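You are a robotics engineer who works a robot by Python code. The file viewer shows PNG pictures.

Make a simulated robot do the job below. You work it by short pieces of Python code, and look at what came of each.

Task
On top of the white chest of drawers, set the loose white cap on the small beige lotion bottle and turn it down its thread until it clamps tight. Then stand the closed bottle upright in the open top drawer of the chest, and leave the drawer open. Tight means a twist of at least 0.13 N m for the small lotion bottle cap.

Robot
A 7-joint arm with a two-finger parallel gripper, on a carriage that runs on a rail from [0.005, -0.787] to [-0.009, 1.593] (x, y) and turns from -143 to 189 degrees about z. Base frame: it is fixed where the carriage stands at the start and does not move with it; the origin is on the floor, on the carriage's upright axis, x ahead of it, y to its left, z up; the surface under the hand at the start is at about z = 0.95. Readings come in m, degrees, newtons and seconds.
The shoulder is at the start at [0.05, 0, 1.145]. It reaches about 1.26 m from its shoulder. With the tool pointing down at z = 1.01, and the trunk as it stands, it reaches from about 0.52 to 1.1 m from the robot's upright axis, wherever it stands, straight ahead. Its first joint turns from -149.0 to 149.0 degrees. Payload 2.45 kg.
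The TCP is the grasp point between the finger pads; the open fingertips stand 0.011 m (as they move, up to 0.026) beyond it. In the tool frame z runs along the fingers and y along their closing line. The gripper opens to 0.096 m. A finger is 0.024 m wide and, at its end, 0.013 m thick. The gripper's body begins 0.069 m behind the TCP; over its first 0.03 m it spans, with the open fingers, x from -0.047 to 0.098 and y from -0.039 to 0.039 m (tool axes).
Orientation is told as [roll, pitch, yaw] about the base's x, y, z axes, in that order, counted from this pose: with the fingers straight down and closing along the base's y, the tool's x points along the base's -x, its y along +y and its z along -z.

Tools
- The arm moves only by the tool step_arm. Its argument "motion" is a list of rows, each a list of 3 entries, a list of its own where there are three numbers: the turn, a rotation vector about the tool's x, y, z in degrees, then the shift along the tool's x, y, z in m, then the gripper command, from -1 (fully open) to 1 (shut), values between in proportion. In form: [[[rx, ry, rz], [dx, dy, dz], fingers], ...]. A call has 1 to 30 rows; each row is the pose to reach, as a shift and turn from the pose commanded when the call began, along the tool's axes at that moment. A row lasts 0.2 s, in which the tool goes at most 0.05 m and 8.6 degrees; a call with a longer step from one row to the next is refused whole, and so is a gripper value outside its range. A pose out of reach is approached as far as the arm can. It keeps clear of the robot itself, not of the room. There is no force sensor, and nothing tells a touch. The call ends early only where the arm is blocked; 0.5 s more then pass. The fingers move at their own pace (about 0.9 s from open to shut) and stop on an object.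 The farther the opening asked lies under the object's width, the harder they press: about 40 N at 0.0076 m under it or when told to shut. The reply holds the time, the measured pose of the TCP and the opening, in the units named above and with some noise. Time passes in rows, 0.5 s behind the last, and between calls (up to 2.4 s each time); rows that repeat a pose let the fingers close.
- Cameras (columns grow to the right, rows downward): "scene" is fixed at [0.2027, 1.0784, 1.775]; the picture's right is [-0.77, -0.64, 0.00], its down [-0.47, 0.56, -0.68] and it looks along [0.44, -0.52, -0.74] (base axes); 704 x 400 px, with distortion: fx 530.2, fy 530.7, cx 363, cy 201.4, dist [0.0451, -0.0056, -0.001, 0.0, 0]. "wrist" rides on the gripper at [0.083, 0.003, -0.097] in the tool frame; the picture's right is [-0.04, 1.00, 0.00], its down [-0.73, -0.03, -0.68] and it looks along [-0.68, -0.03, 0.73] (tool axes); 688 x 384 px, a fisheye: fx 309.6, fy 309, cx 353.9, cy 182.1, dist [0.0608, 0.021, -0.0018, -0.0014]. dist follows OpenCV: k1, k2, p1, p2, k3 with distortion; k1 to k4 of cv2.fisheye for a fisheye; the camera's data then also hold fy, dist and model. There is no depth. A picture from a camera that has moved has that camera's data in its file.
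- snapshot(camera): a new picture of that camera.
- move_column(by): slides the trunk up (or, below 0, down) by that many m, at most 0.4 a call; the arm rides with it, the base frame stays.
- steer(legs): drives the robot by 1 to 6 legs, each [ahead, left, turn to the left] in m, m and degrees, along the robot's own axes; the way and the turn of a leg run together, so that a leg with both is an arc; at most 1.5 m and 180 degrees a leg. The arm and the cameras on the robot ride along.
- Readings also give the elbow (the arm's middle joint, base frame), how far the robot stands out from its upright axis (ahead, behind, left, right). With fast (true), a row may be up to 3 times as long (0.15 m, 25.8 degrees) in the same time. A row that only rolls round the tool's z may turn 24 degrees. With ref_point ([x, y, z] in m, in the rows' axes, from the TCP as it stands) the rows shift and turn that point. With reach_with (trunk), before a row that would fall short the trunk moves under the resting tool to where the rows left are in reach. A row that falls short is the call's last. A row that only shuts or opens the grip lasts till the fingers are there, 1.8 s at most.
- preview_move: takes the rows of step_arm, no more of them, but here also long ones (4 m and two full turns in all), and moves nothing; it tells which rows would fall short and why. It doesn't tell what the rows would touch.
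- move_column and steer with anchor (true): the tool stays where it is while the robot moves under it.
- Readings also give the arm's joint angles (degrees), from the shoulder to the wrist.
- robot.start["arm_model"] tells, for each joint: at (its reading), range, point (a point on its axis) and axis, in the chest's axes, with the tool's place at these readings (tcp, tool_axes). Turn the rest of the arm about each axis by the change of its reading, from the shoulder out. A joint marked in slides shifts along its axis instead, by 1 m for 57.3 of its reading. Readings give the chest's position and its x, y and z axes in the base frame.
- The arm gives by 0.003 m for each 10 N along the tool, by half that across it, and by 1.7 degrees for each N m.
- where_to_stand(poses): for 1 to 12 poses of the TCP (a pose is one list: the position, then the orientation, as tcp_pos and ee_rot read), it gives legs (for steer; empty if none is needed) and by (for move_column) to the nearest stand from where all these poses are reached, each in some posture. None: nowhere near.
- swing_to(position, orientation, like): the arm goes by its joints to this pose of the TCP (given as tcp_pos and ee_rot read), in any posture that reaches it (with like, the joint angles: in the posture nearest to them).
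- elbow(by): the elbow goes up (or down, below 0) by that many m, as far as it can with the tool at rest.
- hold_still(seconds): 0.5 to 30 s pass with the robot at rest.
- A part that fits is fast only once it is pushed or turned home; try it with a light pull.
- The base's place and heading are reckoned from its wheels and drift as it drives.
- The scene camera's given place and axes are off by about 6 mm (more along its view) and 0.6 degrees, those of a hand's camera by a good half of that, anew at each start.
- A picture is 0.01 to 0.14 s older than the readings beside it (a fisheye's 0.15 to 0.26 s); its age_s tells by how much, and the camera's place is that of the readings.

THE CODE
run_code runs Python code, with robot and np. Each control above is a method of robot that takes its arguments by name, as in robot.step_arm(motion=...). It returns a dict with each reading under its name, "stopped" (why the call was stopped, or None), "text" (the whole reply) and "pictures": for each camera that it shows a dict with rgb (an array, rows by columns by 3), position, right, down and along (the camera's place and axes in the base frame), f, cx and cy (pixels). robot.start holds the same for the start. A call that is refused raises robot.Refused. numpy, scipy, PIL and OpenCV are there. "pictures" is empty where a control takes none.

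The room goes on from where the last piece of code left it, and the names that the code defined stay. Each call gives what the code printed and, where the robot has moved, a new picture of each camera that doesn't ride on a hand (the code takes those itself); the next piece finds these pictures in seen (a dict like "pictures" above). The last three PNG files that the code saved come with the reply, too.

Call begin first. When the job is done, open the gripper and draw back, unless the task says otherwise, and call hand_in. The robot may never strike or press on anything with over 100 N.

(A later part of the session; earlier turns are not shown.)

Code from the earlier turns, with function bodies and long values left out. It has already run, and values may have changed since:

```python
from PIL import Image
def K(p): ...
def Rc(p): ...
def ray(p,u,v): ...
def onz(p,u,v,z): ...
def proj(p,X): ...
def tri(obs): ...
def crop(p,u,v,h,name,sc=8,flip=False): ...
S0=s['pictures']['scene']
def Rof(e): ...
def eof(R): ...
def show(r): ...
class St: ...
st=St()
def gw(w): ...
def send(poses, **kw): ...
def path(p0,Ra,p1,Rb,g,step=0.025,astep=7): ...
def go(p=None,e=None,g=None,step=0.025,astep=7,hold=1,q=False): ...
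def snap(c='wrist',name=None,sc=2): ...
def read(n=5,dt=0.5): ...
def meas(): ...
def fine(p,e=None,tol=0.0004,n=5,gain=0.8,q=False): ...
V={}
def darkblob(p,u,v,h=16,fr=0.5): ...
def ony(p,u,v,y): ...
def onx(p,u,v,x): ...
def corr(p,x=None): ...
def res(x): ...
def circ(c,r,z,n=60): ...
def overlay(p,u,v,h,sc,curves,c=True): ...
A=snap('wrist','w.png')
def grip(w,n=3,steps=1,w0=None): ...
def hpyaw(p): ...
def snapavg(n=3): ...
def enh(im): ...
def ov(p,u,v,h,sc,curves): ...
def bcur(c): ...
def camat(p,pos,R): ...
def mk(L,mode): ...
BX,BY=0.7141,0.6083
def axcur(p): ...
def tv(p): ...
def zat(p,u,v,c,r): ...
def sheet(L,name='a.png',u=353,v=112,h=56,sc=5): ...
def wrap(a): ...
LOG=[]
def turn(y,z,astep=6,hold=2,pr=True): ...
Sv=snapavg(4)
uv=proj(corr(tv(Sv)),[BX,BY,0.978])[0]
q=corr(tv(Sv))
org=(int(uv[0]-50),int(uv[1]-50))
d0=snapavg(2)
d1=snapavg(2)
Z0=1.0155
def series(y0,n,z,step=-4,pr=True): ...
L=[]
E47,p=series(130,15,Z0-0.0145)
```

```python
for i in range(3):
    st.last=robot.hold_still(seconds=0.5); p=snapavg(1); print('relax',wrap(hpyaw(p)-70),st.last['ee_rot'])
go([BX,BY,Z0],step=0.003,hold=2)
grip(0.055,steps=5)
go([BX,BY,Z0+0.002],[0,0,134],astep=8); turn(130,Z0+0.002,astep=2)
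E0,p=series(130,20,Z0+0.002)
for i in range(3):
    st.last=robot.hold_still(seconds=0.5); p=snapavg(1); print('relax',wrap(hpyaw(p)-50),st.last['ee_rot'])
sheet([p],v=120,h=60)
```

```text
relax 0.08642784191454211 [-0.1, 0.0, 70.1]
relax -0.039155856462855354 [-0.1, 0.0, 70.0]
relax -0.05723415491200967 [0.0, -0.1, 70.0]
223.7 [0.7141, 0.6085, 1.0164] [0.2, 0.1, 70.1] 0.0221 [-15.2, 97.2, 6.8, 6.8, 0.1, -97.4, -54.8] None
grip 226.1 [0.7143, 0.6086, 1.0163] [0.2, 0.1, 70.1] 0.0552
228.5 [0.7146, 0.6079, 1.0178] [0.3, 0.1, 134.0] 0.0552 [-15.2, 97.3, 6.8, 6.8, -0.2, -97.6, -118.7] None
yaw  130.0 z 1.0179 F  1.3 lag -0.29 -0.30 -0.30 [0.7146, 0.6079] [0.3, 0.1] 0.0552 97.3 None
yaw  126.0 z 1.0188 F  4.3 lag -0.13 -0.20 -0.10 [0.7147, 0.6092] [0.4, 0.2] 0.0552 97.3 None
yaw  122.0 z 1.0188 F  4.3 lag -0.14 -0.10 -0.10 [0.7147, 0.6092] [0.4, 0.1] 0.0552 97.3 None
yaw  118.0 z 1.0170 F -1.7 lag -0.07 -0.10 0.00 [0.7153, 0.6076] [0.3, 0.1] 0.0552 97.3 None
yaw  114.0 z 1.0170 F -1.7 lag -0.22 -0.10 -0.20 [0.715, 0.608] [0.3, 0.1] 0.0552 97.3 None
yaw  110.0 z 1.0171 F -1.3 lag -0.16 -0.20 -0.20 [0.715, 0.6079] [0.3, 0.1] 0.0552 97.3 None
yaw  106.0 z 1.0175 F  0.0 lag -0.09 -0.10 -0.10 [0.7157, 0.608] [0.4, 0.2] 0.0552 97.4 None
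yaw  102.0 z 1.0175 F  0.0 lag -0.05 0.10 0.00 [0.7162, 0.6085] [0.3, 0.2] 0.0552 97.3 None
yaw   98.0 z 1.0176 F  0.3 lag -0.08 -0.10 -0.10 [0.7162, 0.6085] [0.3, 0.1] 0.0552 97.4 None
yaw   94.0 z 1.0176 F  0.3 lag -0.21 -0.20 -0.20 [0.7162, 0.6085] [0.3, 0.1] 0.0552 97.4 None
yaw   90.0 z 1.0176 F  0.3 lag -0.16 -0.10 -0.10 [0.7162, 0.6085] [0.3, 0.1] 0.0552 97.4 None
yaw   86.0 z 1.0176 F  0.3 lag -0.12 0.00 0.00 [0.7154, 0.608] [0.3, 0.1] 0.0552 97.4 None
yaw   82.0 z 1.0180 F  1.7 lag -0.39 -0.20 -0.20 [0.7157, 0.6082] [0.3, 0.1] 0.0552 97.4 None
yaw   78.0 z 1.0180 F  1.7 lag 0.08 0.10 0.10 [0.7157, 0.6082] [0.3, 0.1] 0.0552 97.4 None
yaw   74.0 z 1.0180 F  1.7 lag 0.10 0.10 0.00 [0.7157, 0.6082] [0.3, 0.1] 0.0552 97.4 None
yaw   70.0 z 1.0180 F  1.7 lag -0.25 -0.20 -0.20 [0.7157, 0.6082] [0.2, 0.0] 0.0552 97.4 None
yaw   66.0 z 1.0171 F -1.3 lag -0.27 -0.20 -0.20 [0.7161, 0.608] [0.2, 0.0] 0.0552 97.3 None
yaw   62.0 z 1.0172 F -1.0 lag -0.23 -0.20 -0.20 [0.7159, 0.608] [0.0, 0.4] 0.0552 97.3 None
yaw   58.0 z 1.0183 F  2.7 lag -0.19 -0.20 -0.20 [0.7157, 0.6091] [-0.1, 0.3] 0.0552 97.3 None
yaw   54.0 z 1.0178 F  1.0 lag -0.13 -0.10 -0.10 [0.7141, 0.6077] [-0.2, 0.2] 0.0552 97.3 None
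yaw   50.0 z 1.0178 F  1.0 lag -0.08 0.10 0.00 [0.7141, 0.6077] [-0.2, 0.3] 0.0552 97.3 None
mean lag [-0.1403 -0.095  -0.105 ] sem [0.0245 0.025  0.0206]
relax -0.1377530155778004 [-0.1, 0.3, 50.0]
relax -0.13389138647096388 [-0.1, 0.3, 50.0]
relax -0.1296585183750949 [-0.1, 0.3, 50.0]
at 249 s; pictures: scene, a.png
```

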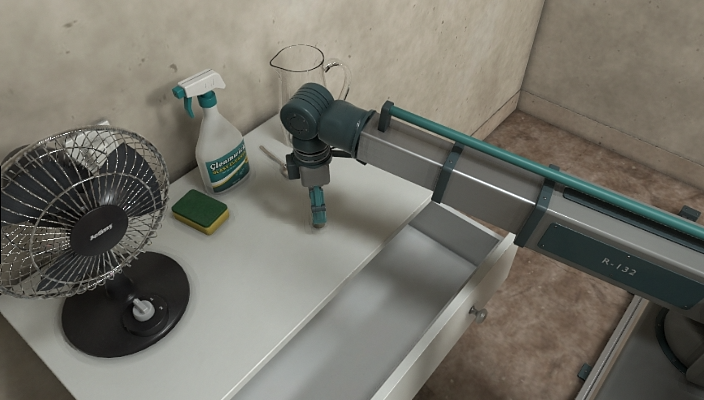

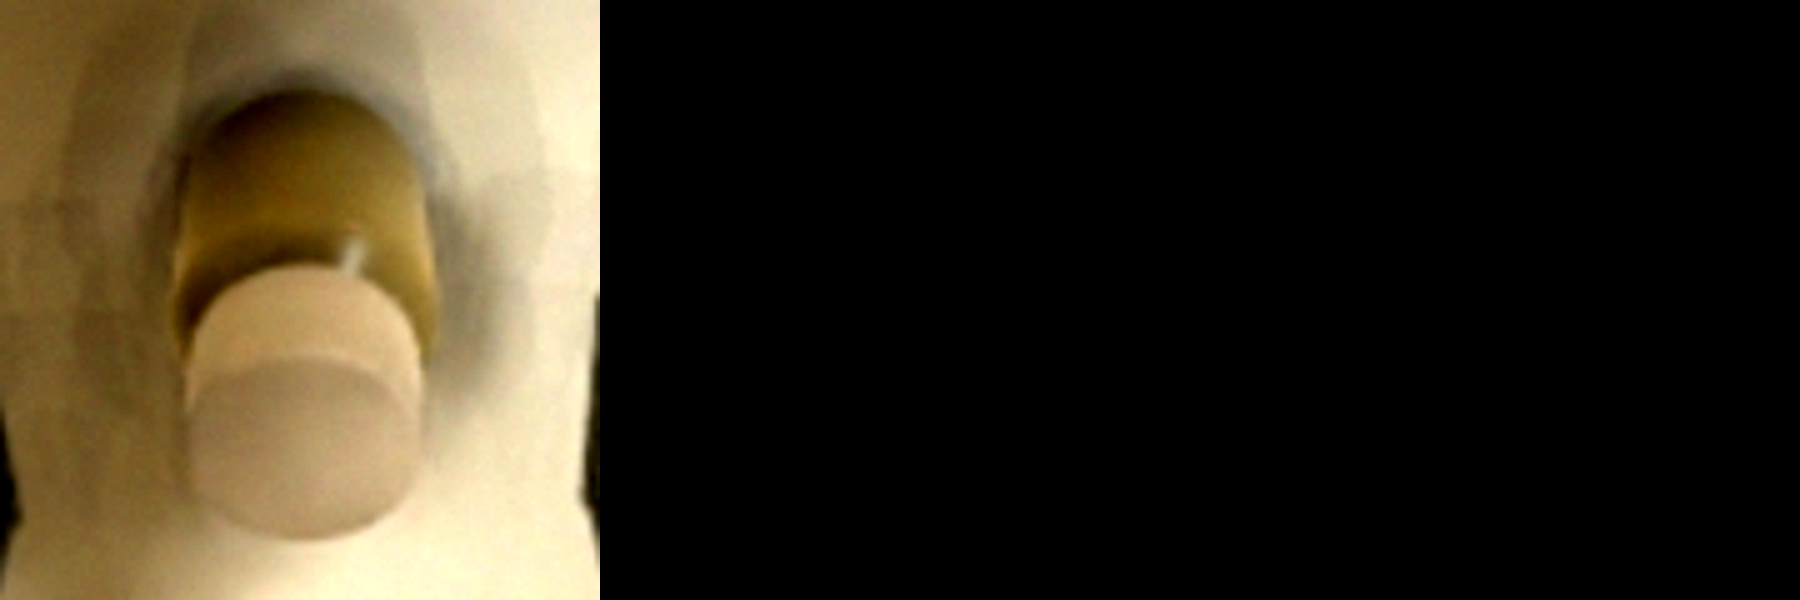

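```python
go([BX,BY,1.0150],[0,0,40],astep=6,hold=3)
grip(0.019,steps=6); grip(None,steps=1,n=4); e0=snapavg(2); Z0=1.0152
for dz in [0.005,0.010,0.0145]: o,p=turn(40,Z0-dz)
Eb=[]
for y in list(range(44,81,4))+list(range(90,171,10)):
    o,p=turn(y,Z0-0.0145+0.003*max(0,y-60)/360,astep=2,hold=0); Eb.append(LOG[-1][3])
    if o['stopped'] or o['tcp_pos'][2]<1.012: break
sheet([e0,p],v=120,h=60)
```

```text
250.4 [0.7147, 0.6081, 1.0159] [-0.2, 0.3, 39.9] 0.0552 [-15.2, 97.2, 6.8, 6.8, -0.2, -97.4, -24.7] None
grip 253.6 [0.7147, 0.6081, 1.016] [-0.2, 0.3, 39.9] 0.0224
grip 255.2 [0.7147, 0.6081, 1.016] [-0.2, 0.3, 39.9] 0.0224
yaw   40.0 z 1.0157 F 18.3 lag -0.16 0.00 -0.10 [0.7144, 0.608] [-0.1, 0.0] 0.0224 97.1 None
yaw   40.0 z 1.0154 F 34.0 lag -0.09 0.00 -0.10 [0.7131, 0.6075] [-0.2, -0.1] 0.0224 97.0 None
yaw   40.0 z 1.0153 F 48.7 lag -0.11 0.00 -0.10 [0.7131, 0.6077] [-0.3, -0.1] 0.0224 97.0 None
yaw   44.0 z 1.0154 F 49.0 lag -0.69 -0.80 -0.70 [0.7131, 0.6078] [-0.2, -0.1] 0.0224 97.0 None
yaw   48.0 z 1.0154 F 49.0 lag -0.67 -0.50 -0.50 [0.7131, 0.6079] [-0.2, -0.1] 0.0224 97.0 None
yaw   52.0 z 1.0147 F 46.7 lag -0.57 -0.40 -0.50 [0.7141, 0.6081] [-0.2, -0.1] 0.0224 97.0 None
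yaw   56.0 z 1.0147 F 46.7 lag -0.26 -0.30 -0.30 [0.7138, 0.6083] [-0.4, -0.2] 0.0224 97.0 None
yaw   60.0 z 1.0147 F 46.7 lag -0.61 -0.60 -0.60 [0.714, 0.6083] [-0.4, -0.2] 0.0224 97.0 None
yaw   64.0 z 1.0147 F 46.6 lag -0.51 -0.60 -0.60 [0.7139, 0.608] [-0.2, -0.1] 0.0224 97.0 None
yaw   68.0 z 1.0147 F 46.4 lag -0.75 -0.60 -0.60 [0.714, 0.608] [-0.3, -0.2] 0.0224 97.0 None
yaw   72.0 z 1.0147 F 46.3 lag -0.70 -0.70 -0.70 [0.7137, 0.6084] [-0.5, 0.0] 0.0224 97.0 None
yaw   76.0 z 1.0147 F 46.2 lag -0.40 -0.40 -0.40 [0.7139, 0.6082] [-0.4, -0.2] 0.0224 97.0 None
yaw   80.0 z 1.0147 F 46.1 lag -0.49 -0.50 -0.50 [0.7141, 0.6085] [-0.2, 0.0] 0.0224 97.0 None
yaw   90.0 z 1.0147 F 45.8 lag -0.88 -0.80 -0.80 [0.7138, 0.6084] [-0.4, 0.1] 0.0224 97.0 None
yaw  100.0 z 1.0147 F 45.6 lag -0.53 -0.40 -0.50 [0.7139, 0.6083] [-0.1, 0.1] 0.0224 97.0 None
yaw  110.0 z 1.0157 F 48.6 lag -0.62 -0.70 -0.60 [0.714, 0.6077] [-0.2, 0.4] 0.0224 97.0 None
yaw  120.0 z 1.0151 F 46.3 lag -0.89 -0.90 -0.90 [0.7132, 0.6074] [-0.2, 0.1] 0.0224 97.0 None
yaw  130.0 z 1.0150 F 45.7 lag -0.78 -0.70 -0.80 [0.713, 0.6077] [-0.3, 0.3] 0.0224 97.0 None
yaw  140.0 z 1.0151 F 45.8 lag -0.65 -0.50 -0.50 [0.7134, 0.6079] [-0.1, 0.2] 0.0224 97.0 None
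yaw  150.0 z 1.0150 F 45.2 lag -0.53 -0.30 -0.50 [0.7135, 0.6075] [-0.4, 0.2] 0.0224 97.0 None
yaw  160.0 z 1.0151 F 45.2 lag -0.41 -0.50 -0.50 [0.7137, 0.6078] [-0.1, 0.2] 0.0224 97.0 None
yaw  170.0 z 1.0151 F 44.9 lag -0.37 -0.40 -0.40 [0.7132, 0.6076] [-0.2, 0.4] 0.0224 97.0 None
at 281 s; pictures: scene, a.png
```

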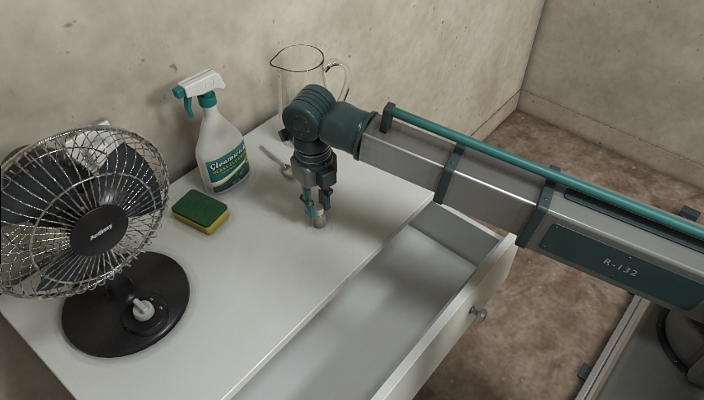

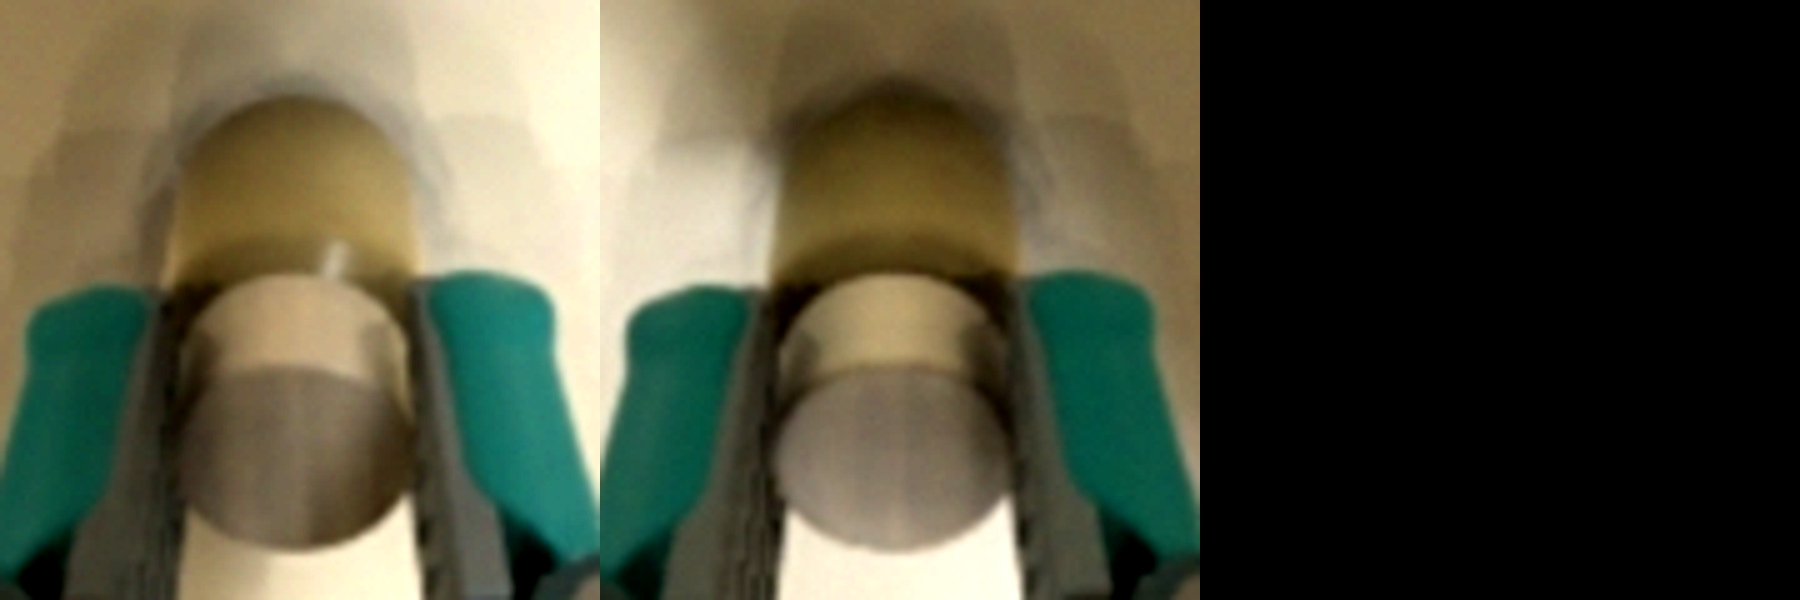

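```python
go([BX,BY,Z0],step=0.003,hold=1); go([BX,BY,Z0+0.008],step=0.003,hold=2); lf=snapavg(2)
go([BX,BY,Z0+0.008],[0,0,90],astep=8,q=True); go([BX,BY,Z0+0.008],[0,0,10],astep=8,hold=2); lf2=snapavg(2)
go([BX,BY,Z0],step=0.003,hold=1)
for dz in [0.005,0.010,0.0145,0.018]: o,p=turn(10,Z0-dz)
for y in list(range(14,51,4))+list(range(60,111,10)):
    o,p=turn(y,Z0-0.018,astep=2,hold=0)
    if o['stopped'] or o['tcp_pos'][2]<1.0125 or o['tcp_pos'][2]-(Z0-0.018)>0.0195: break
sheet([lf,lf2,p],v=120,h=60)
```

```text
281.9 [0.7148, 0.6072, 1.0166] [0.2, 0.0, 169.7] 0.0224 [-15.2, 97.2, 6.8, 6.8, -0.1, -97.3, -154.7] None
283.0 [0.7142, 0.6095, 1.0228] [0.2, 0.0, 169.7] 0.0224 [-15.3, 97.8, 6.8, 6.8, -0.1, -97.9, -154.5] None
288.3 [0.7138, 0.6086, 1.022] [0.0, 0.1, 10.0] 0.0224 [-15.2, 97.8, 6.8, 6.8, 0.0, -97.8, 5.3] None
289.2 [0.7144, 0.6079, 1.0153] [0.0, 0.1, 10.0] 0.0224 [-15.2, 97.2, 6.8, 6.8, 0.0, -97.2, 5.3] None
yaw   10.0 z 1.0137 F 11.7 lag -0.16 0.00 -0.10 [0.7148, 0.6089] [0.0, 0.0] 0.0224 97.1 None
yaw   10.0 z 1.0134 F 27.3 lag -0.12 -0.10 -0.10 [0.7146, 0.6088] [0.0, -0.4] 0.0224 97.0 None
yaw   10.0 z 1.0133 F 42.0 lag -0.06 -0.10 -0.10 [0.7143, 0.6088] [0.0, -0.5] 0.0224 97.0 None
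yaw   10.0 z 1.0133 F 53.7 lag -0.07 -0.10 -0.10 [0.7143, 0.6089] [-0.1, -0.5] 0.0224 96.9 None
yaw   14.0 z 1.0138 F 55.3 lag -0.41 -0.40 -0.40 [0.714, 0.6079] [-0.2, -0.3] 0.0219 96.9 None
yaw   18.0 z 1.0137 F 55.0 lag -0.33 -0.30 -0.30 [0.7137, 0.6077] [-0.1, -0.5] 0.0219 96.9 None
yaw   22.0 z 1.0135 F 54.3 lag -0.53 -0.40 -0.60 [0.7138, 0.6079] [-0.1, -0.4] 0.0219 96.9 None
yaw   26.0 z 1.0134 F 54.0 lag -0.50 -0.40 -0.50 [0.714, 0.6077] [0.0, -0.3] 0.0219 96.9 None
yaw   30.0 z 1.0152 F 60.0 lag -0.62 -0.60 -0.60 [0.7133, 0.6084] [-0.4, -0.5] 0.0219 96.9 None
yaw   34.0 z 1.0152 F 60.0 lag -0.53 -0.50 -0.50 [0.7136, 0.6085] [-0.3, -0.3] 0.0219 96.9 None
yaw   38.0 z 1.0152 F 60.0 lag -0.63 -0.70 -0.60 [0.7134, 0.6086] [-0.5, -0.4] 0.0219 96.9 None
yaw   42.0 z 1.0152 F 60.0 lag -0.60 -0.50 -0.50 [0.7135, 0.6089] [-0.4, -0.2] 0.0219 96.9 None
yaw   46.0 z 1.0152 F 60.0 lag -0.53 -0.50 -0.60 [0.7135, 0.6087] [-0.3, -0.4] 0.0219 96.9 None
yaw   50.0 z 1.0152 F 60.0 lag -0.92 -0.80 -0.80 [0.7136, 0.6089] [-0.6, -0.1] 0.0219 96.9 None
yaw   60.0 z 1.0137 F 55.0 lag -0.48 -0.50 -0.50 [0.7142, 0.6076] [-0.4, -0.3] 0.0219 96.9 None
yaw   70.0 z 1.0137 F 55.0 lag -1.01 -0.90 -1.00 [0.7143, 0.6078] [-0.3, -0.1] 0.0219 96.9 None
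yaw   80.0 z 1.0137 F 55.0 lag -0.56 -0.50 -0.60 [0.7144, 0.6072] [-0.3, -0.2] 0.0219 96.9 None
yaw   90.0 z 1.0137 F 55.0 lag -0.49 -0.60 -0.70 [0.7143, 0.6077] [-0.3, 0.0] 0.0219 96.9 None
yaw  100.0 z 1.0147 F 58.3 lag -0.87 -0.80 -0.70 [0.7136, 0.6086] [-0.5, 0.0] 0.0219 96.9 None
yaw  110.0 z 1.0147 F 58.3 lag -0.63 -0.50 -0.50 [0.7139, 0.6086] [-0.4, 0.2] 0.0219 96.9 None
at 310 s; pictures: scene, a.png
```

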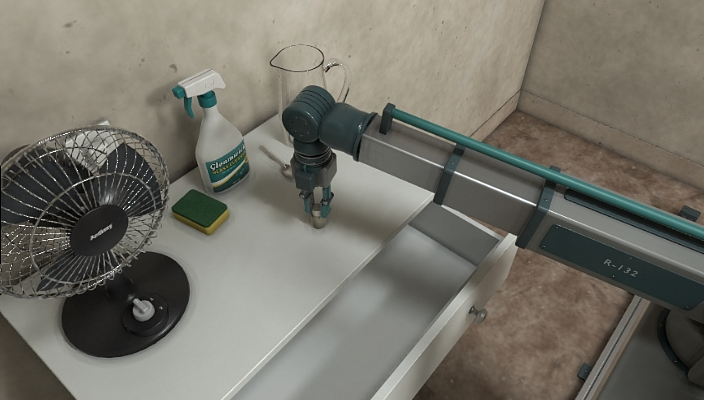

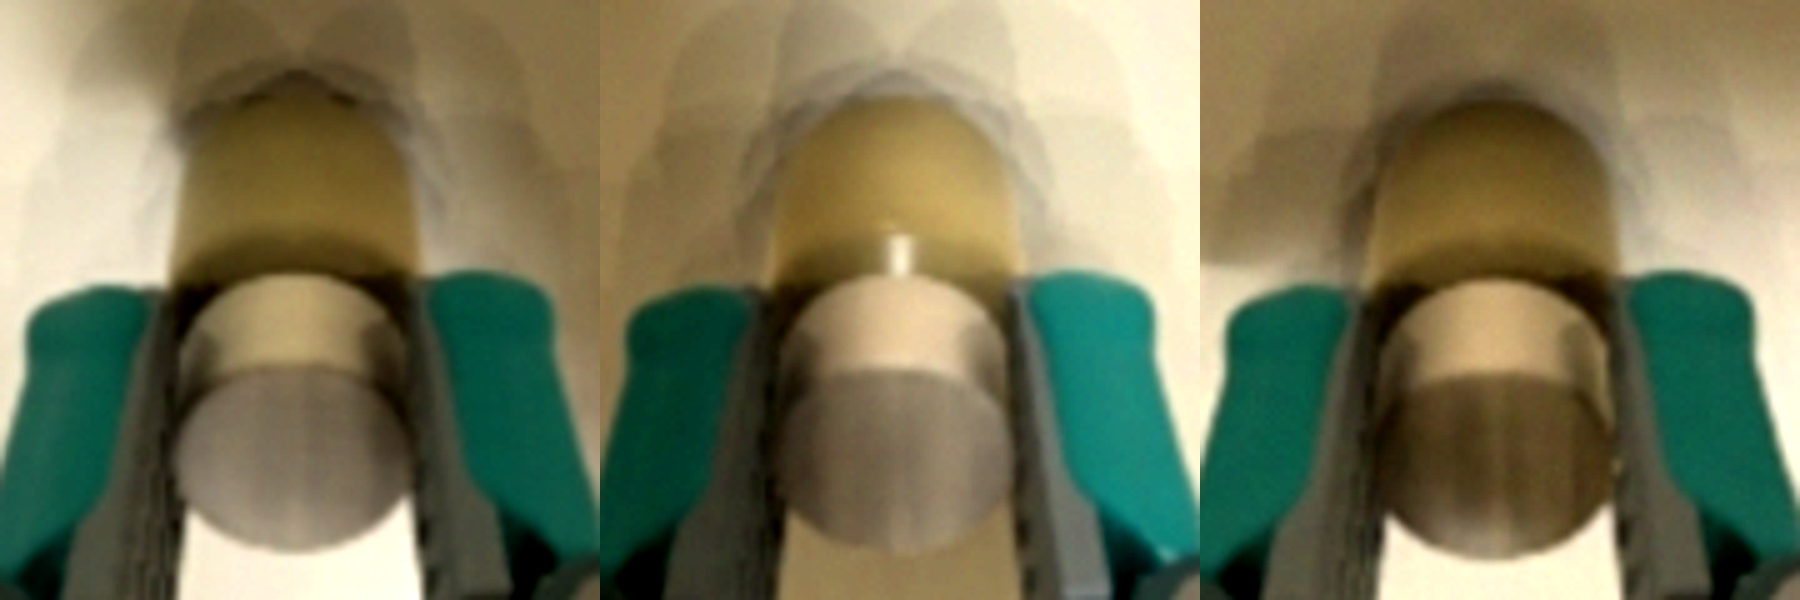

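```python
zc=Z0-0.017
turn(110,zc)
Ef,p=series(110,12,zc,step=-8)
go([BX,BY,1.0150],step=0.004,hold=1); f1=snapavg(2)
sheet([p,f1],v=120,h=60)
```

```text
yaw  110.0 z 1.0147 F 55.0 lag -0.21 -0.10 -0.30 [0.7141, 0.6086] [-0.3, 0.2] 0.0219 96.9 None
yaw  102.0 z 1.0147 F 55.0 lag 0.10 0.40 0.30 [0.7139, 0.6085] [-0.5, 0.1] 0.0219 96.9 None
yaw   94.0 z 1.0147 F 55.0 lag 0.04 0.10 0.10 [0.7139, 0.6085] [-0.5, 0.1] 0.0219 96.9 None
yaw   86.0 z 1.0147 F 55.0 lag 0.23 0.30 0.20 [0.714, 0.6087] [-0.4, 0.0] 0.0219 96.9 None
yaw   78.0 z 1.0134 F 50.7 lag 0.16 0.30 0.20 [0.7136, 0.6067] [-0.3, -0.1] 0.0219 96.9 None
yaw   70.0 z 1.0134 F 50.7 lag -0.05 0.10 0.10 [0.7136, 0.6067] [-0.5, 0.0] 0.0219 96.9 None
yaw   62.0 z 1.0134 F 50.7 lag 0.13 0.10 0.10 [0.714, 0.6069] [-0.2, 0.0] 0.0219 96.9 None
yaw   54.0 z 1.0134 F 50.7 lag 0.14 0.10 0.20 [0.7139, 0.6068] [-0.3, -0.1] 0.0219 96.9 None
yaw   46.0 z 1.0135 F 51.0 lag 0.20 0.20 0.20 [0.7136, 0.6067] [-0.4, -0.2] 0.0219 96.9 None
yaw   38.0 z 1.0130 F 49.3 lag 0.06 0.00 0.10 [0.7121, 0.6069] [-0.4, -0.4] 0.0219 96.9 None
yaw   30.0 z 1.0130 F 49.3 lag 0.44 0.40 0.40 [0.7123, 0.6071] [-0.3, -0.4] 0.0219 96.9 None
yaw   22.0 z 1.0130 F 49.3 lag 0.08 0.10 0.10 [0.7126, 0.607] [-0.1, -0.4] 0.0219 96.9 None
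yaw   14.0 z 1.0130 F 49.3 lag 0.18 0.40 0.30 [0.7124, 0.607] [-0.2, -0.6] 0.0219 96.9 None
mean lag [0.1416 0.2083 0.1917] sem [0.0335 0.0399 0.0275]
328.3 [0.7147, 0.6093, 1.0152] [-0.3, 0.1, 13.9] 0.0219 [-15.2, 97.2, 6.8, 6.8, -0.2, -97.3, 1.4] None
at 328 s; pictures: scene, a.png
```

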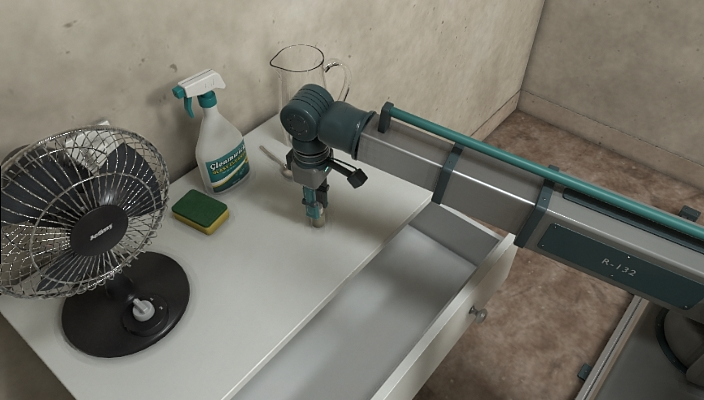

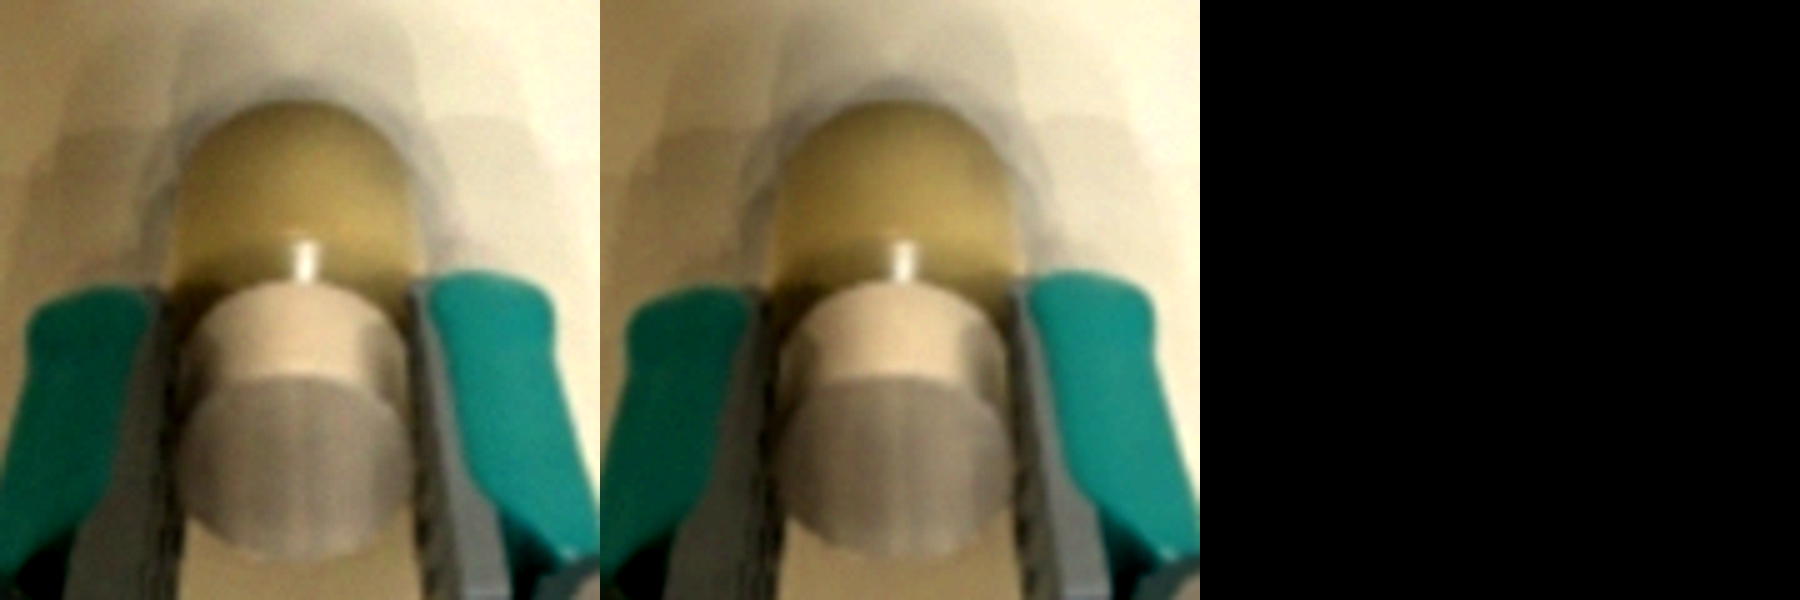

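```python
go([BX,BY,1.06],step=0.012)
go([0.62,0.66,1.08],[0,0,-85],astep=8); 
go([0.52,0.72,1.08],[0,0,-90],step=0.02,hold=3); D1=snapavg(2); Image.fromarray(D1['rgb']).resize((1376,768),Image.LANCZOS).save('a.png')
print(tri([(S0,475,266),(corr(V[-60][0]),115,96)]))
for u,v in [(520,224),(525,227),(500,239),(385,399),(372,399)]: print(u,v,onz(S0,u,v,0.925))
```

```text
329.6 [0.7136, 0.6078, 1.0606] [-0.3, 0.1, 13.9] 0.0219 [-15.2, 100.8, 7.0, 7.0, -0.2, -100.9, 1.4] None
332.7 [0.621, 0.6591, 1.0804] [-0.1, 0.2, -85.2] 0.0219 [-22.1, 103.8, 5.1, 5.1, 0.2, -103.9, 107.3] None
334.5 [0.5188, 0.7212, 1.0792] [0.1, 0.0, -90.4] 0.0219 [-31.9, 105.3, 3.3, 3.3, 0.0, -105.3, 122.3] None
(array([0.4584, 0.3912, 0.811 ]), [0.0023948153604309726, 0.0023948153604308724])
520 224 [0.4145 0.3175 0.925 ]
525 227 [0.4027 0.3182 0.925 ]
500 239 [0.4259 0.3794 0.925 ]
385 399 [0.4002 0.7886 0.925 ]
372 399 [0.4162 0.8022 0.925 ]
at 335 s; pictures: scene, a.png
```

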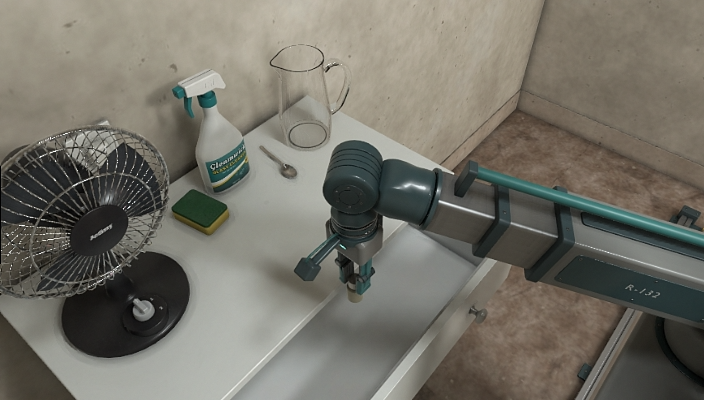

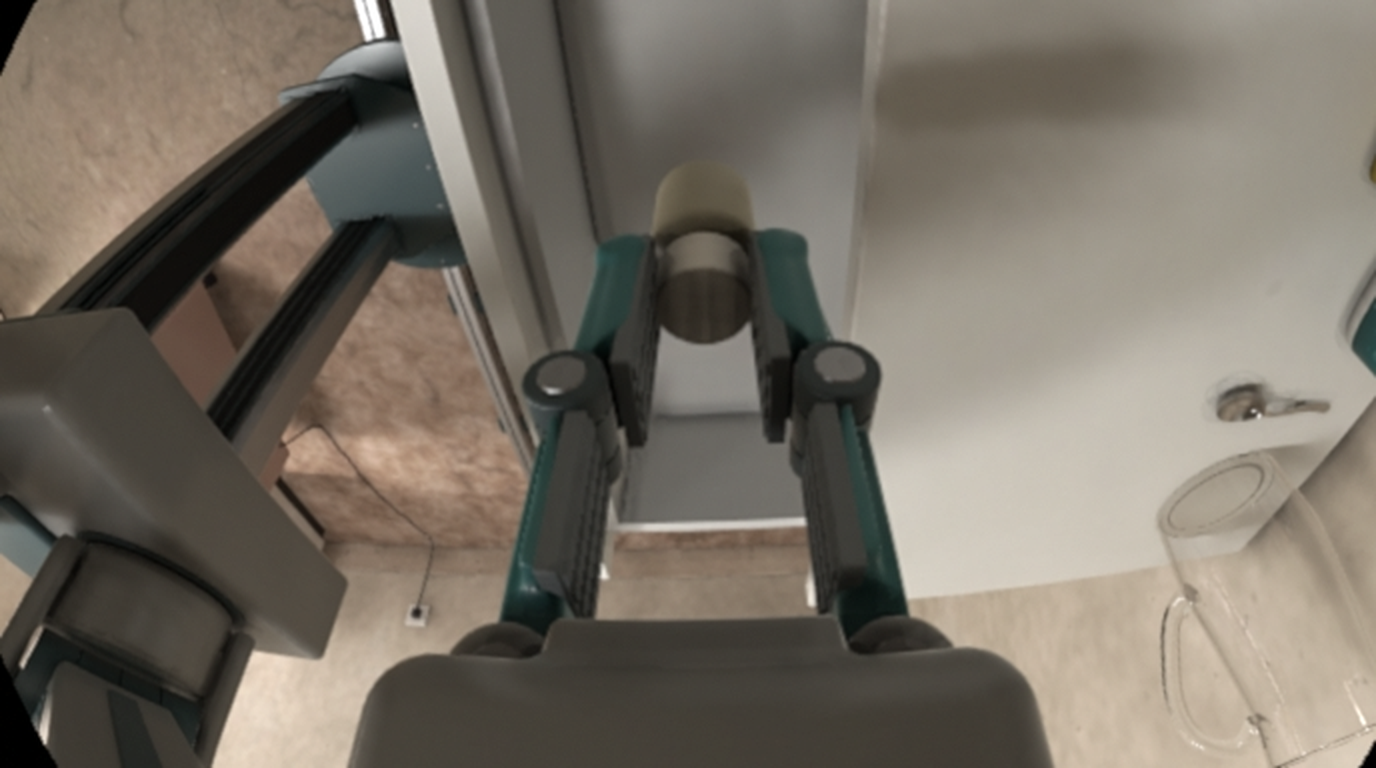

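```python
q=corr(tv(D1))
for z in [0.79,0.80,0.81,0.82,0.83]:
    print(z,'D1 front line',onz(q,281,20,z)[:2],onz(q,295,100,z)[:2],'side',onz(q,355,207,z)[:2],'V',onz(corr(V[-60][0]),115,96,z)[:2],'S',onz(S0,475,266,z)[:2],'A',onz(corr(A),523,188,z)[:2])
print('top edge',onz(q,441,20,0.9506),onz(q,427,150,0.9506))
print('side top corner',tri([(q,309.5,261),(S0,499,241),(corr(V[-60][0]),60,146)]))
print('panel top corner',tri([(q,303.5,289),(S0,519.5,223),(corr(V[-60][0]),52,174)]))
tgt=np.array([0.52,0.72,0.86]); d=st.R.T@(tgt-st.p)
print(robot.preview_move(motion=[[[0,0,0],[float(x) for x in d*t],1.0] for t in (0.33,0.66,1)])['text'])
```

```text
0.79 D1 front line [0.4316 0.7206] [0.4327 0.6079] side [0.5064 0.3854] V [0.4453 0.3764] S [0.4647 0.3732] A [0.4388 1.0302]
0.8 D1 front line [0.434  0.7228] [0.4351 0.6129] side [0.5069 0.3962] V [0.4519 0.3849] S [0.462  0.3804] A [0.4466 1.0202]
0.81 D1 front line [0.4364 0.7249] [0.4374 0.618 ] side [0.5073 0.4071] V [0.4585 0.3935] S [0.4593 0.3875] A [0.4544 1.0103]
0.82 D1 front line [0.4388 0.7271] [0.4398 0.6231] side [0.5078 0.4179] V [0.4651 0.402 ] S [0.4567 0.3947] A [0.4622 1.0004]
0.83 D1 front line [0.4411 0.7293] [0.4421 0.6282] side [0.5082 0.4288] V [0.4717 0.4105] S [0.454  0.4019] A [0.47   0.9905]
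top edge [0.5836 0.7507 0.9506] [0.5831 0.6331 0.9506]
side top corner (array([0.4304, 0.3632, 0.8969]), [0.0051401332404814705, 0.0017414676679546489, 0.0041496718293655855])
panel top corner (array([0.4154, 0.3117, 0.9163]), [0.004251161937151877, 0.004101511247127926, 0.004082713859764181])
every row is in reach
at 335 s; pictures: scene
```

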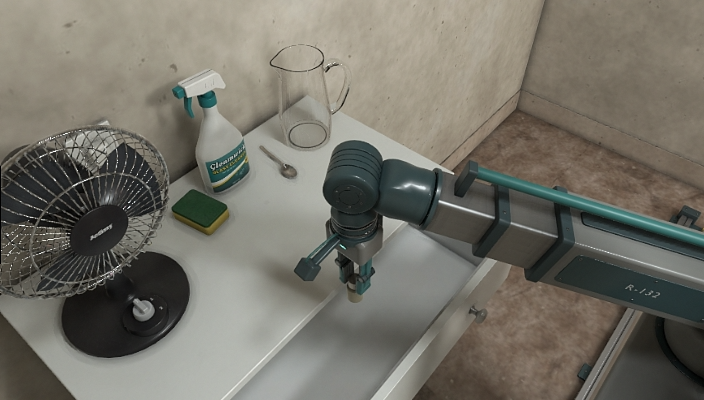

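```python
DX,DY=0.508,0.72
go([DX,DY,1.04],[0,0,-90],step=0.015)
go([DX,DY,0.96],step=0.015,hold=2); D2=snapavg(2)
go([DX,DY,0.885],step=0.012,hold=2); D3=snapavg(2)
Image.fromarray(D2['rgb']).resize((1376,768),Image.LANCZOS).save('a.png');Image.fromarray(D3['rgb']).resize((1376,768),Image.LANCZOS).save('b.png')
```

```text
335.6 [0.5085, 0.7203, 1.0401] [0.1, -0.1, -90.4] 0.0219 [-32.4, 101.5, 2.8, 2.8, -0.1, -101.5, 122.8] None
337.2 [0.5083, 0.7205, 0.9618] [0.1, 0.0, -90.4] 0.0219 [-32.5, 93.4, 2.5, 2.5, 0.0, -93.4, 122.8] None
339.1 [0.5091, 0.7191, 0.8863] [0.1, 0.0, -90.4] 0.0219 [-32.4, 85.6, 2.5, 2.5, 0.0, -85.6, 122.7] None
at 339 s; pictures: scene, a.png, b.png
```

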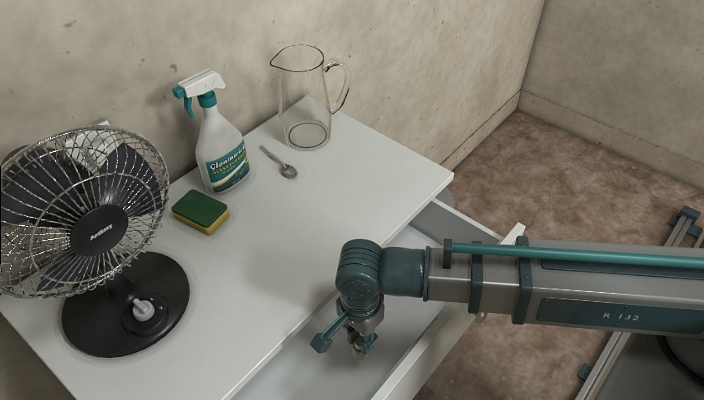

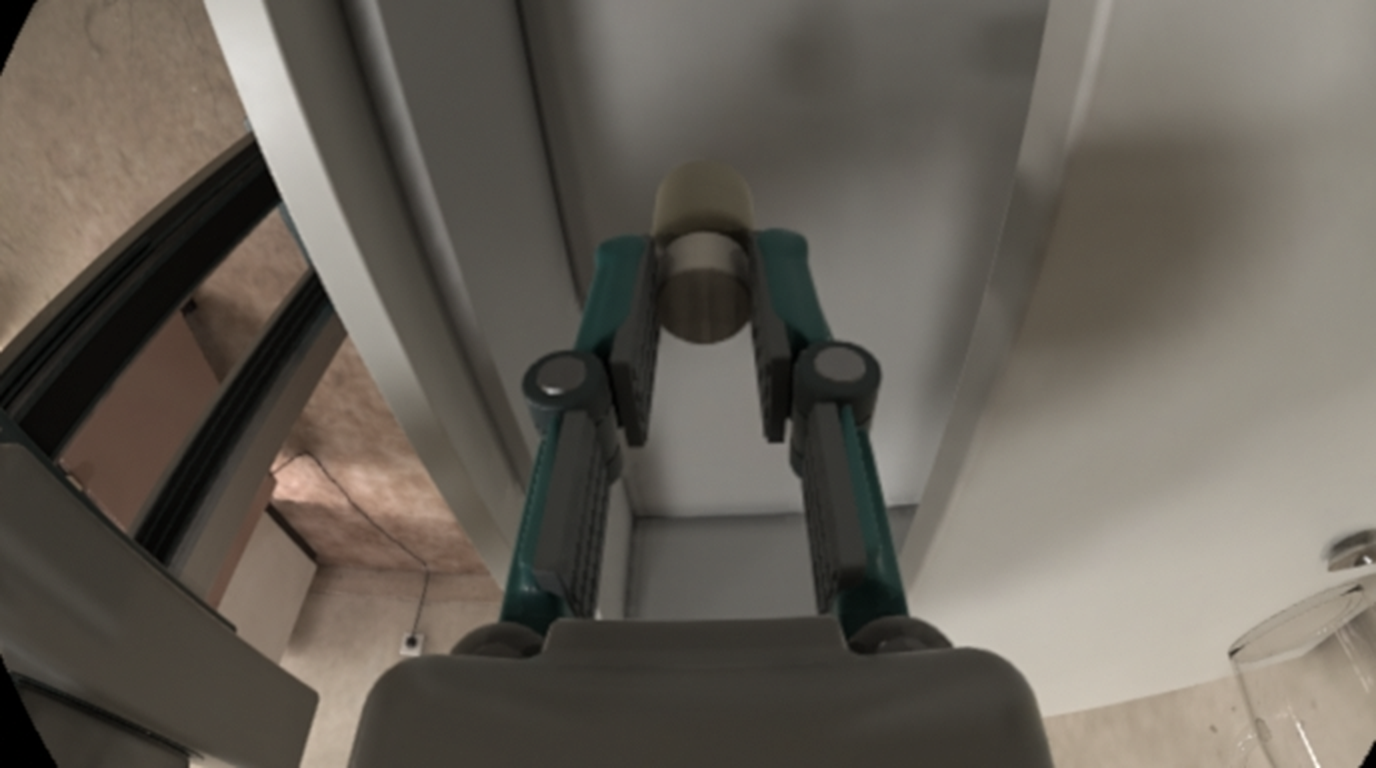

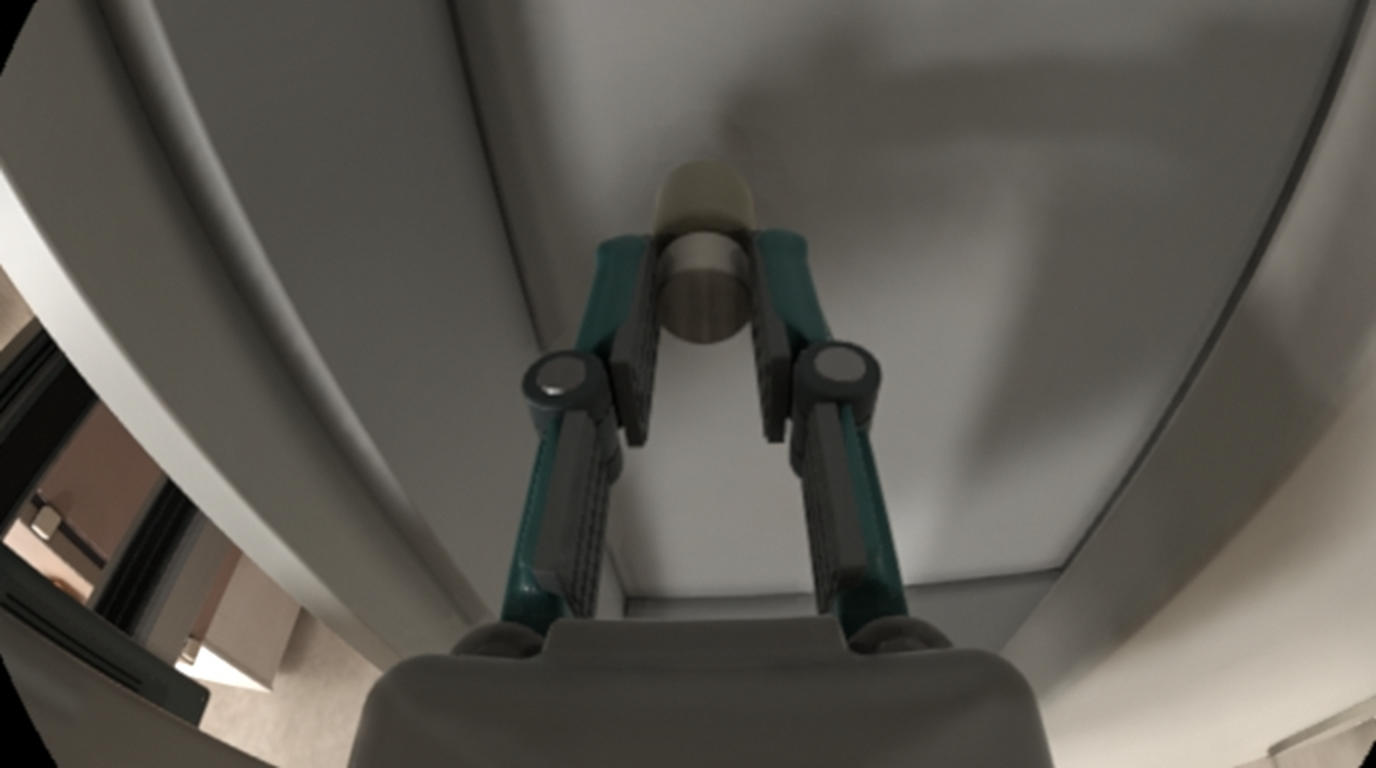

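```python
X,e_=tri([(corr(tv(D2)),317,258),(corr(tv(D3)),313,298),(corr(V[-60][0]),115,96)]); print(X,e_)
zf=X[2]+0.0635
z=max(zf+0.014,0.846); go([DX,DY,z],step=0.008,hold=2)
L=[]
for i in range(14):
    z-=0.002
    o=go([DX,DY,z],hold=1,q=True); d=o['tcp_pos'][2]-z; print(round(z,4),o['tcp_pos'],round(d,4),o['ee_rot'],o['joint angles'][1]); L.append(snapavg(1))
    if d>0.0035 or o['stopped']: break
sheet(L[-3:],v=110,h=70,sc=4)
```

```text
[0.4285 0.3549 0.7639] [0.0009558003123403193, 0.0004740286003219952, 0.0005339280675771512]
340.6 [0.5098, 0.7198, 0.8475] [0.1, 0.0, -90.4] 0.0219 [-32.4, 81.4, 2.7, 2.7, 0.0, -81.5, 122.7] None
0.844 [0.5085, 0.72, 0.8435] -0.0005 [0.1, 0.0, -90.4] 81.2
0.842 [0.509, 0.7202, 0.8417] -0.0003 [0.1, 0.0, -90.4] 81.0
0.84 [0.5094, 0.7193, 0.8417] 0.0017 [0.1, 0.0, -90.4] 80.9
0.838 [0.5095, 0.7188, 0.8387] 0.0007 [0.1, 0.0, -90.4] 80.7
0.836 [0.5096, 0.7202, 0.836] 0.0 [0.1, 0.0, -90.4] 80.5
0.834 [0.5092, 0.7196, 0.8348] 0.0008 [0.1, 0.0, -90.4] 80.3
0.832 [0.5083, 0.7187, 0.8335] 0.0015 [0.1, 0.0, -90.4] 80.2
0.83 [0.5081, 0.7187, 0.8333] 0.0033 [0.2, 0.0, -90.4] 80.1
0.828 [0.508, 0.7187, 0.8332] 0.0052 [0.2, -0.1, -90.3] 80.1
at 345 s; pictures: scene, a.png
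```

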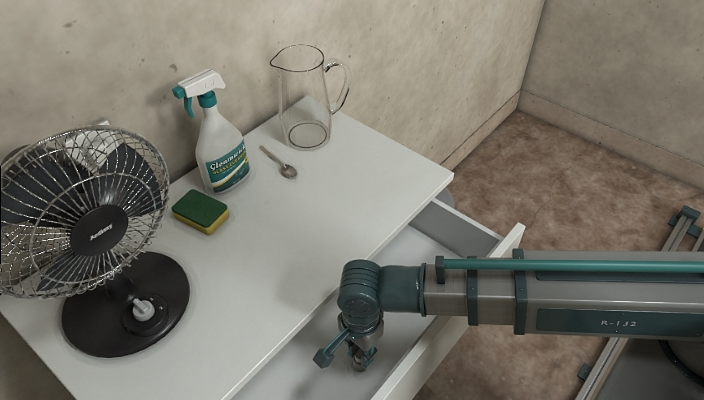

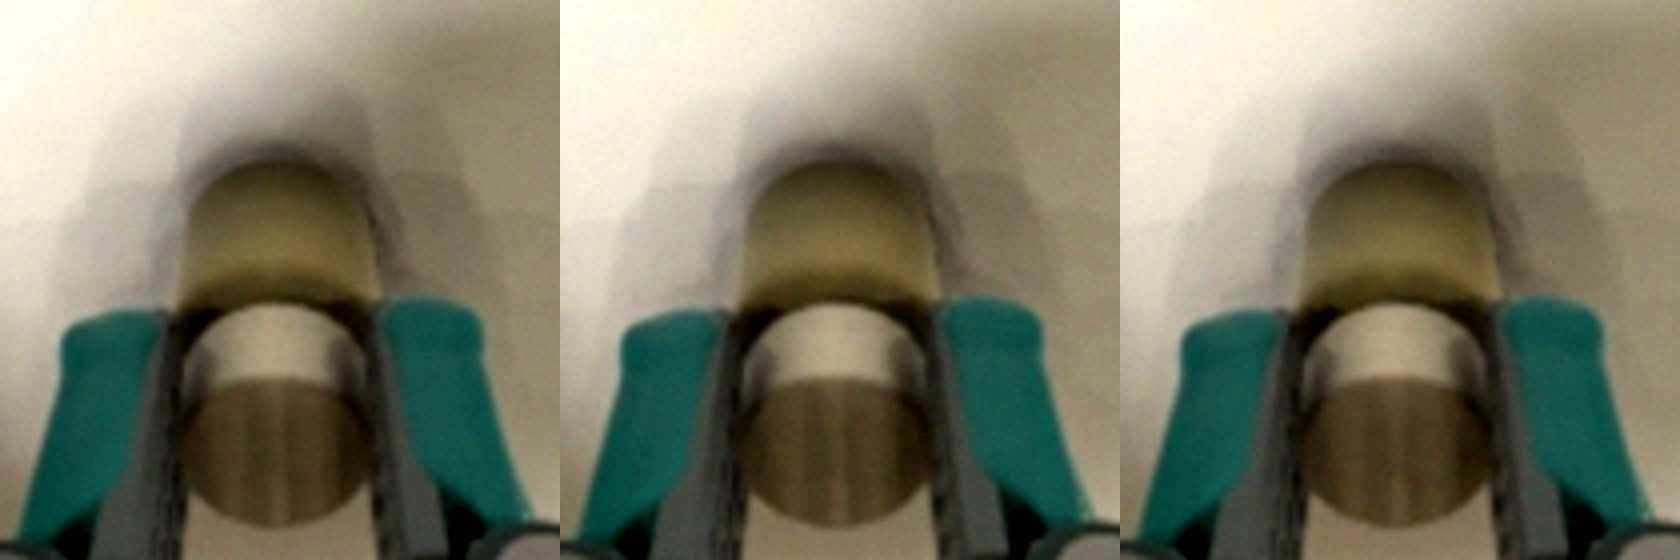

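```python
go([DX,DY,0.8322],hold=1)
grip(0.016,steps=1,n=1); grip(0.045,steps=8); k0=snapavg(2)
go([DX,DY,0.875],step=0.008,hold=1); k1=snapavg(2)
go([DX,DY,1.08],step=0.02,hold=2); k2=snapavg(2)
sheet([k0,k1,k2],v=90,h=85,sc=3)
```

```text
345.7 [0.508, 0.7187, 0.8334] [0.1, -0.1, -90.3] 0.0219 [-32.4, 80.2, 2.7, 2.7, -0.1, -80.1, 122.7] None
grip 346.3 [0.508, 0.7186, 0.8334] [0.1, -0.1, -90.3] 0.0219
grip 349.3 [0.5079, 0.7195, 0.8341] [0.1, -0.1, -90.3] 0.0452
351.0 [0.5076, 0.7208, 0.8742] [0.1, -0.1, -90.3] 0.0452 [-32.4, 84.5, 2.5, 2.5, 0.0, -84.4, 122.8] None
353.6 [0.5082, 0.7206, 1.08] [0.1, -0.1, -90.3] 0.0452 [-32.5, 105.5, 3.1, 3.1, 0.0, -105.4, 122.9] None
at 354 s; pictures: scene, a.png
```

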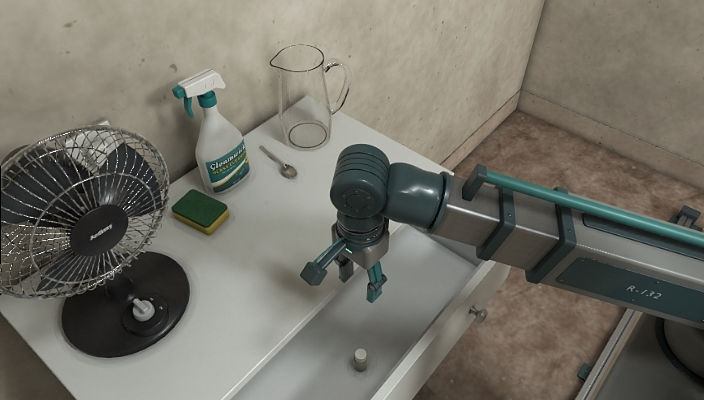

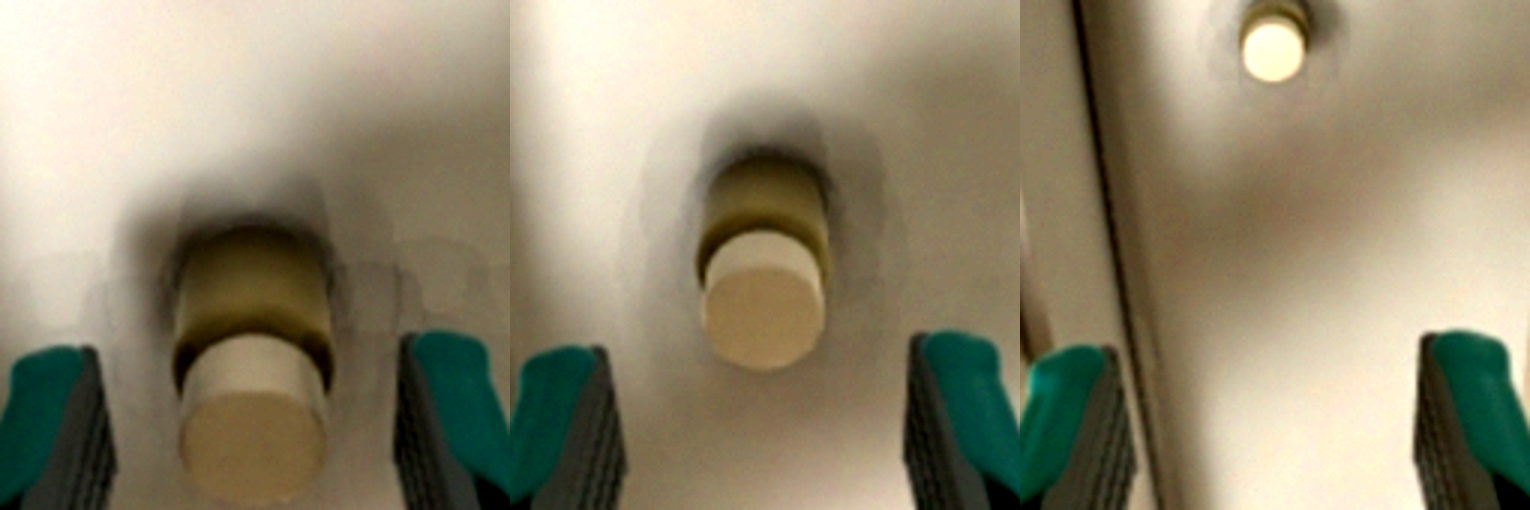

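```python
go([0.56,0.55,1.19],[0,0,-45],g=-1.,step=0.025)
go([0.62,0.36,1.20],[0,0,0],step=0.025); robot.hold_still(seconds=2)
SF=snap('scene')
df=np.abs(SF['rgb'].astype(int)-S0['rgb'].astype(int)).clip(0,85)*3
Image.fromarray(np.vstack([SF['rgb'],df.astype(np.uint8)])).resize((1056,1200),Image.LANCZOS).save('a.png')
crop(SF,360,360,30,'b.png',10)
```

```text
355.9 [0.5581, 0.5607, 1.182] [0.3, -0.5, -47.5] 0.0953 [-14.8, 115.8, 3.6, 3.6, -0.3, -115.3, 62.1] None
358.1 [0.6088, 0.369, 1.1941] [0.5, -0.6, -2.8] 0.0953 [6.2, 115.3, 4.6, 4.6, 0.6, -114.7, -3.2] None
at 360 s; pictures: scene, a.png, b.png
```

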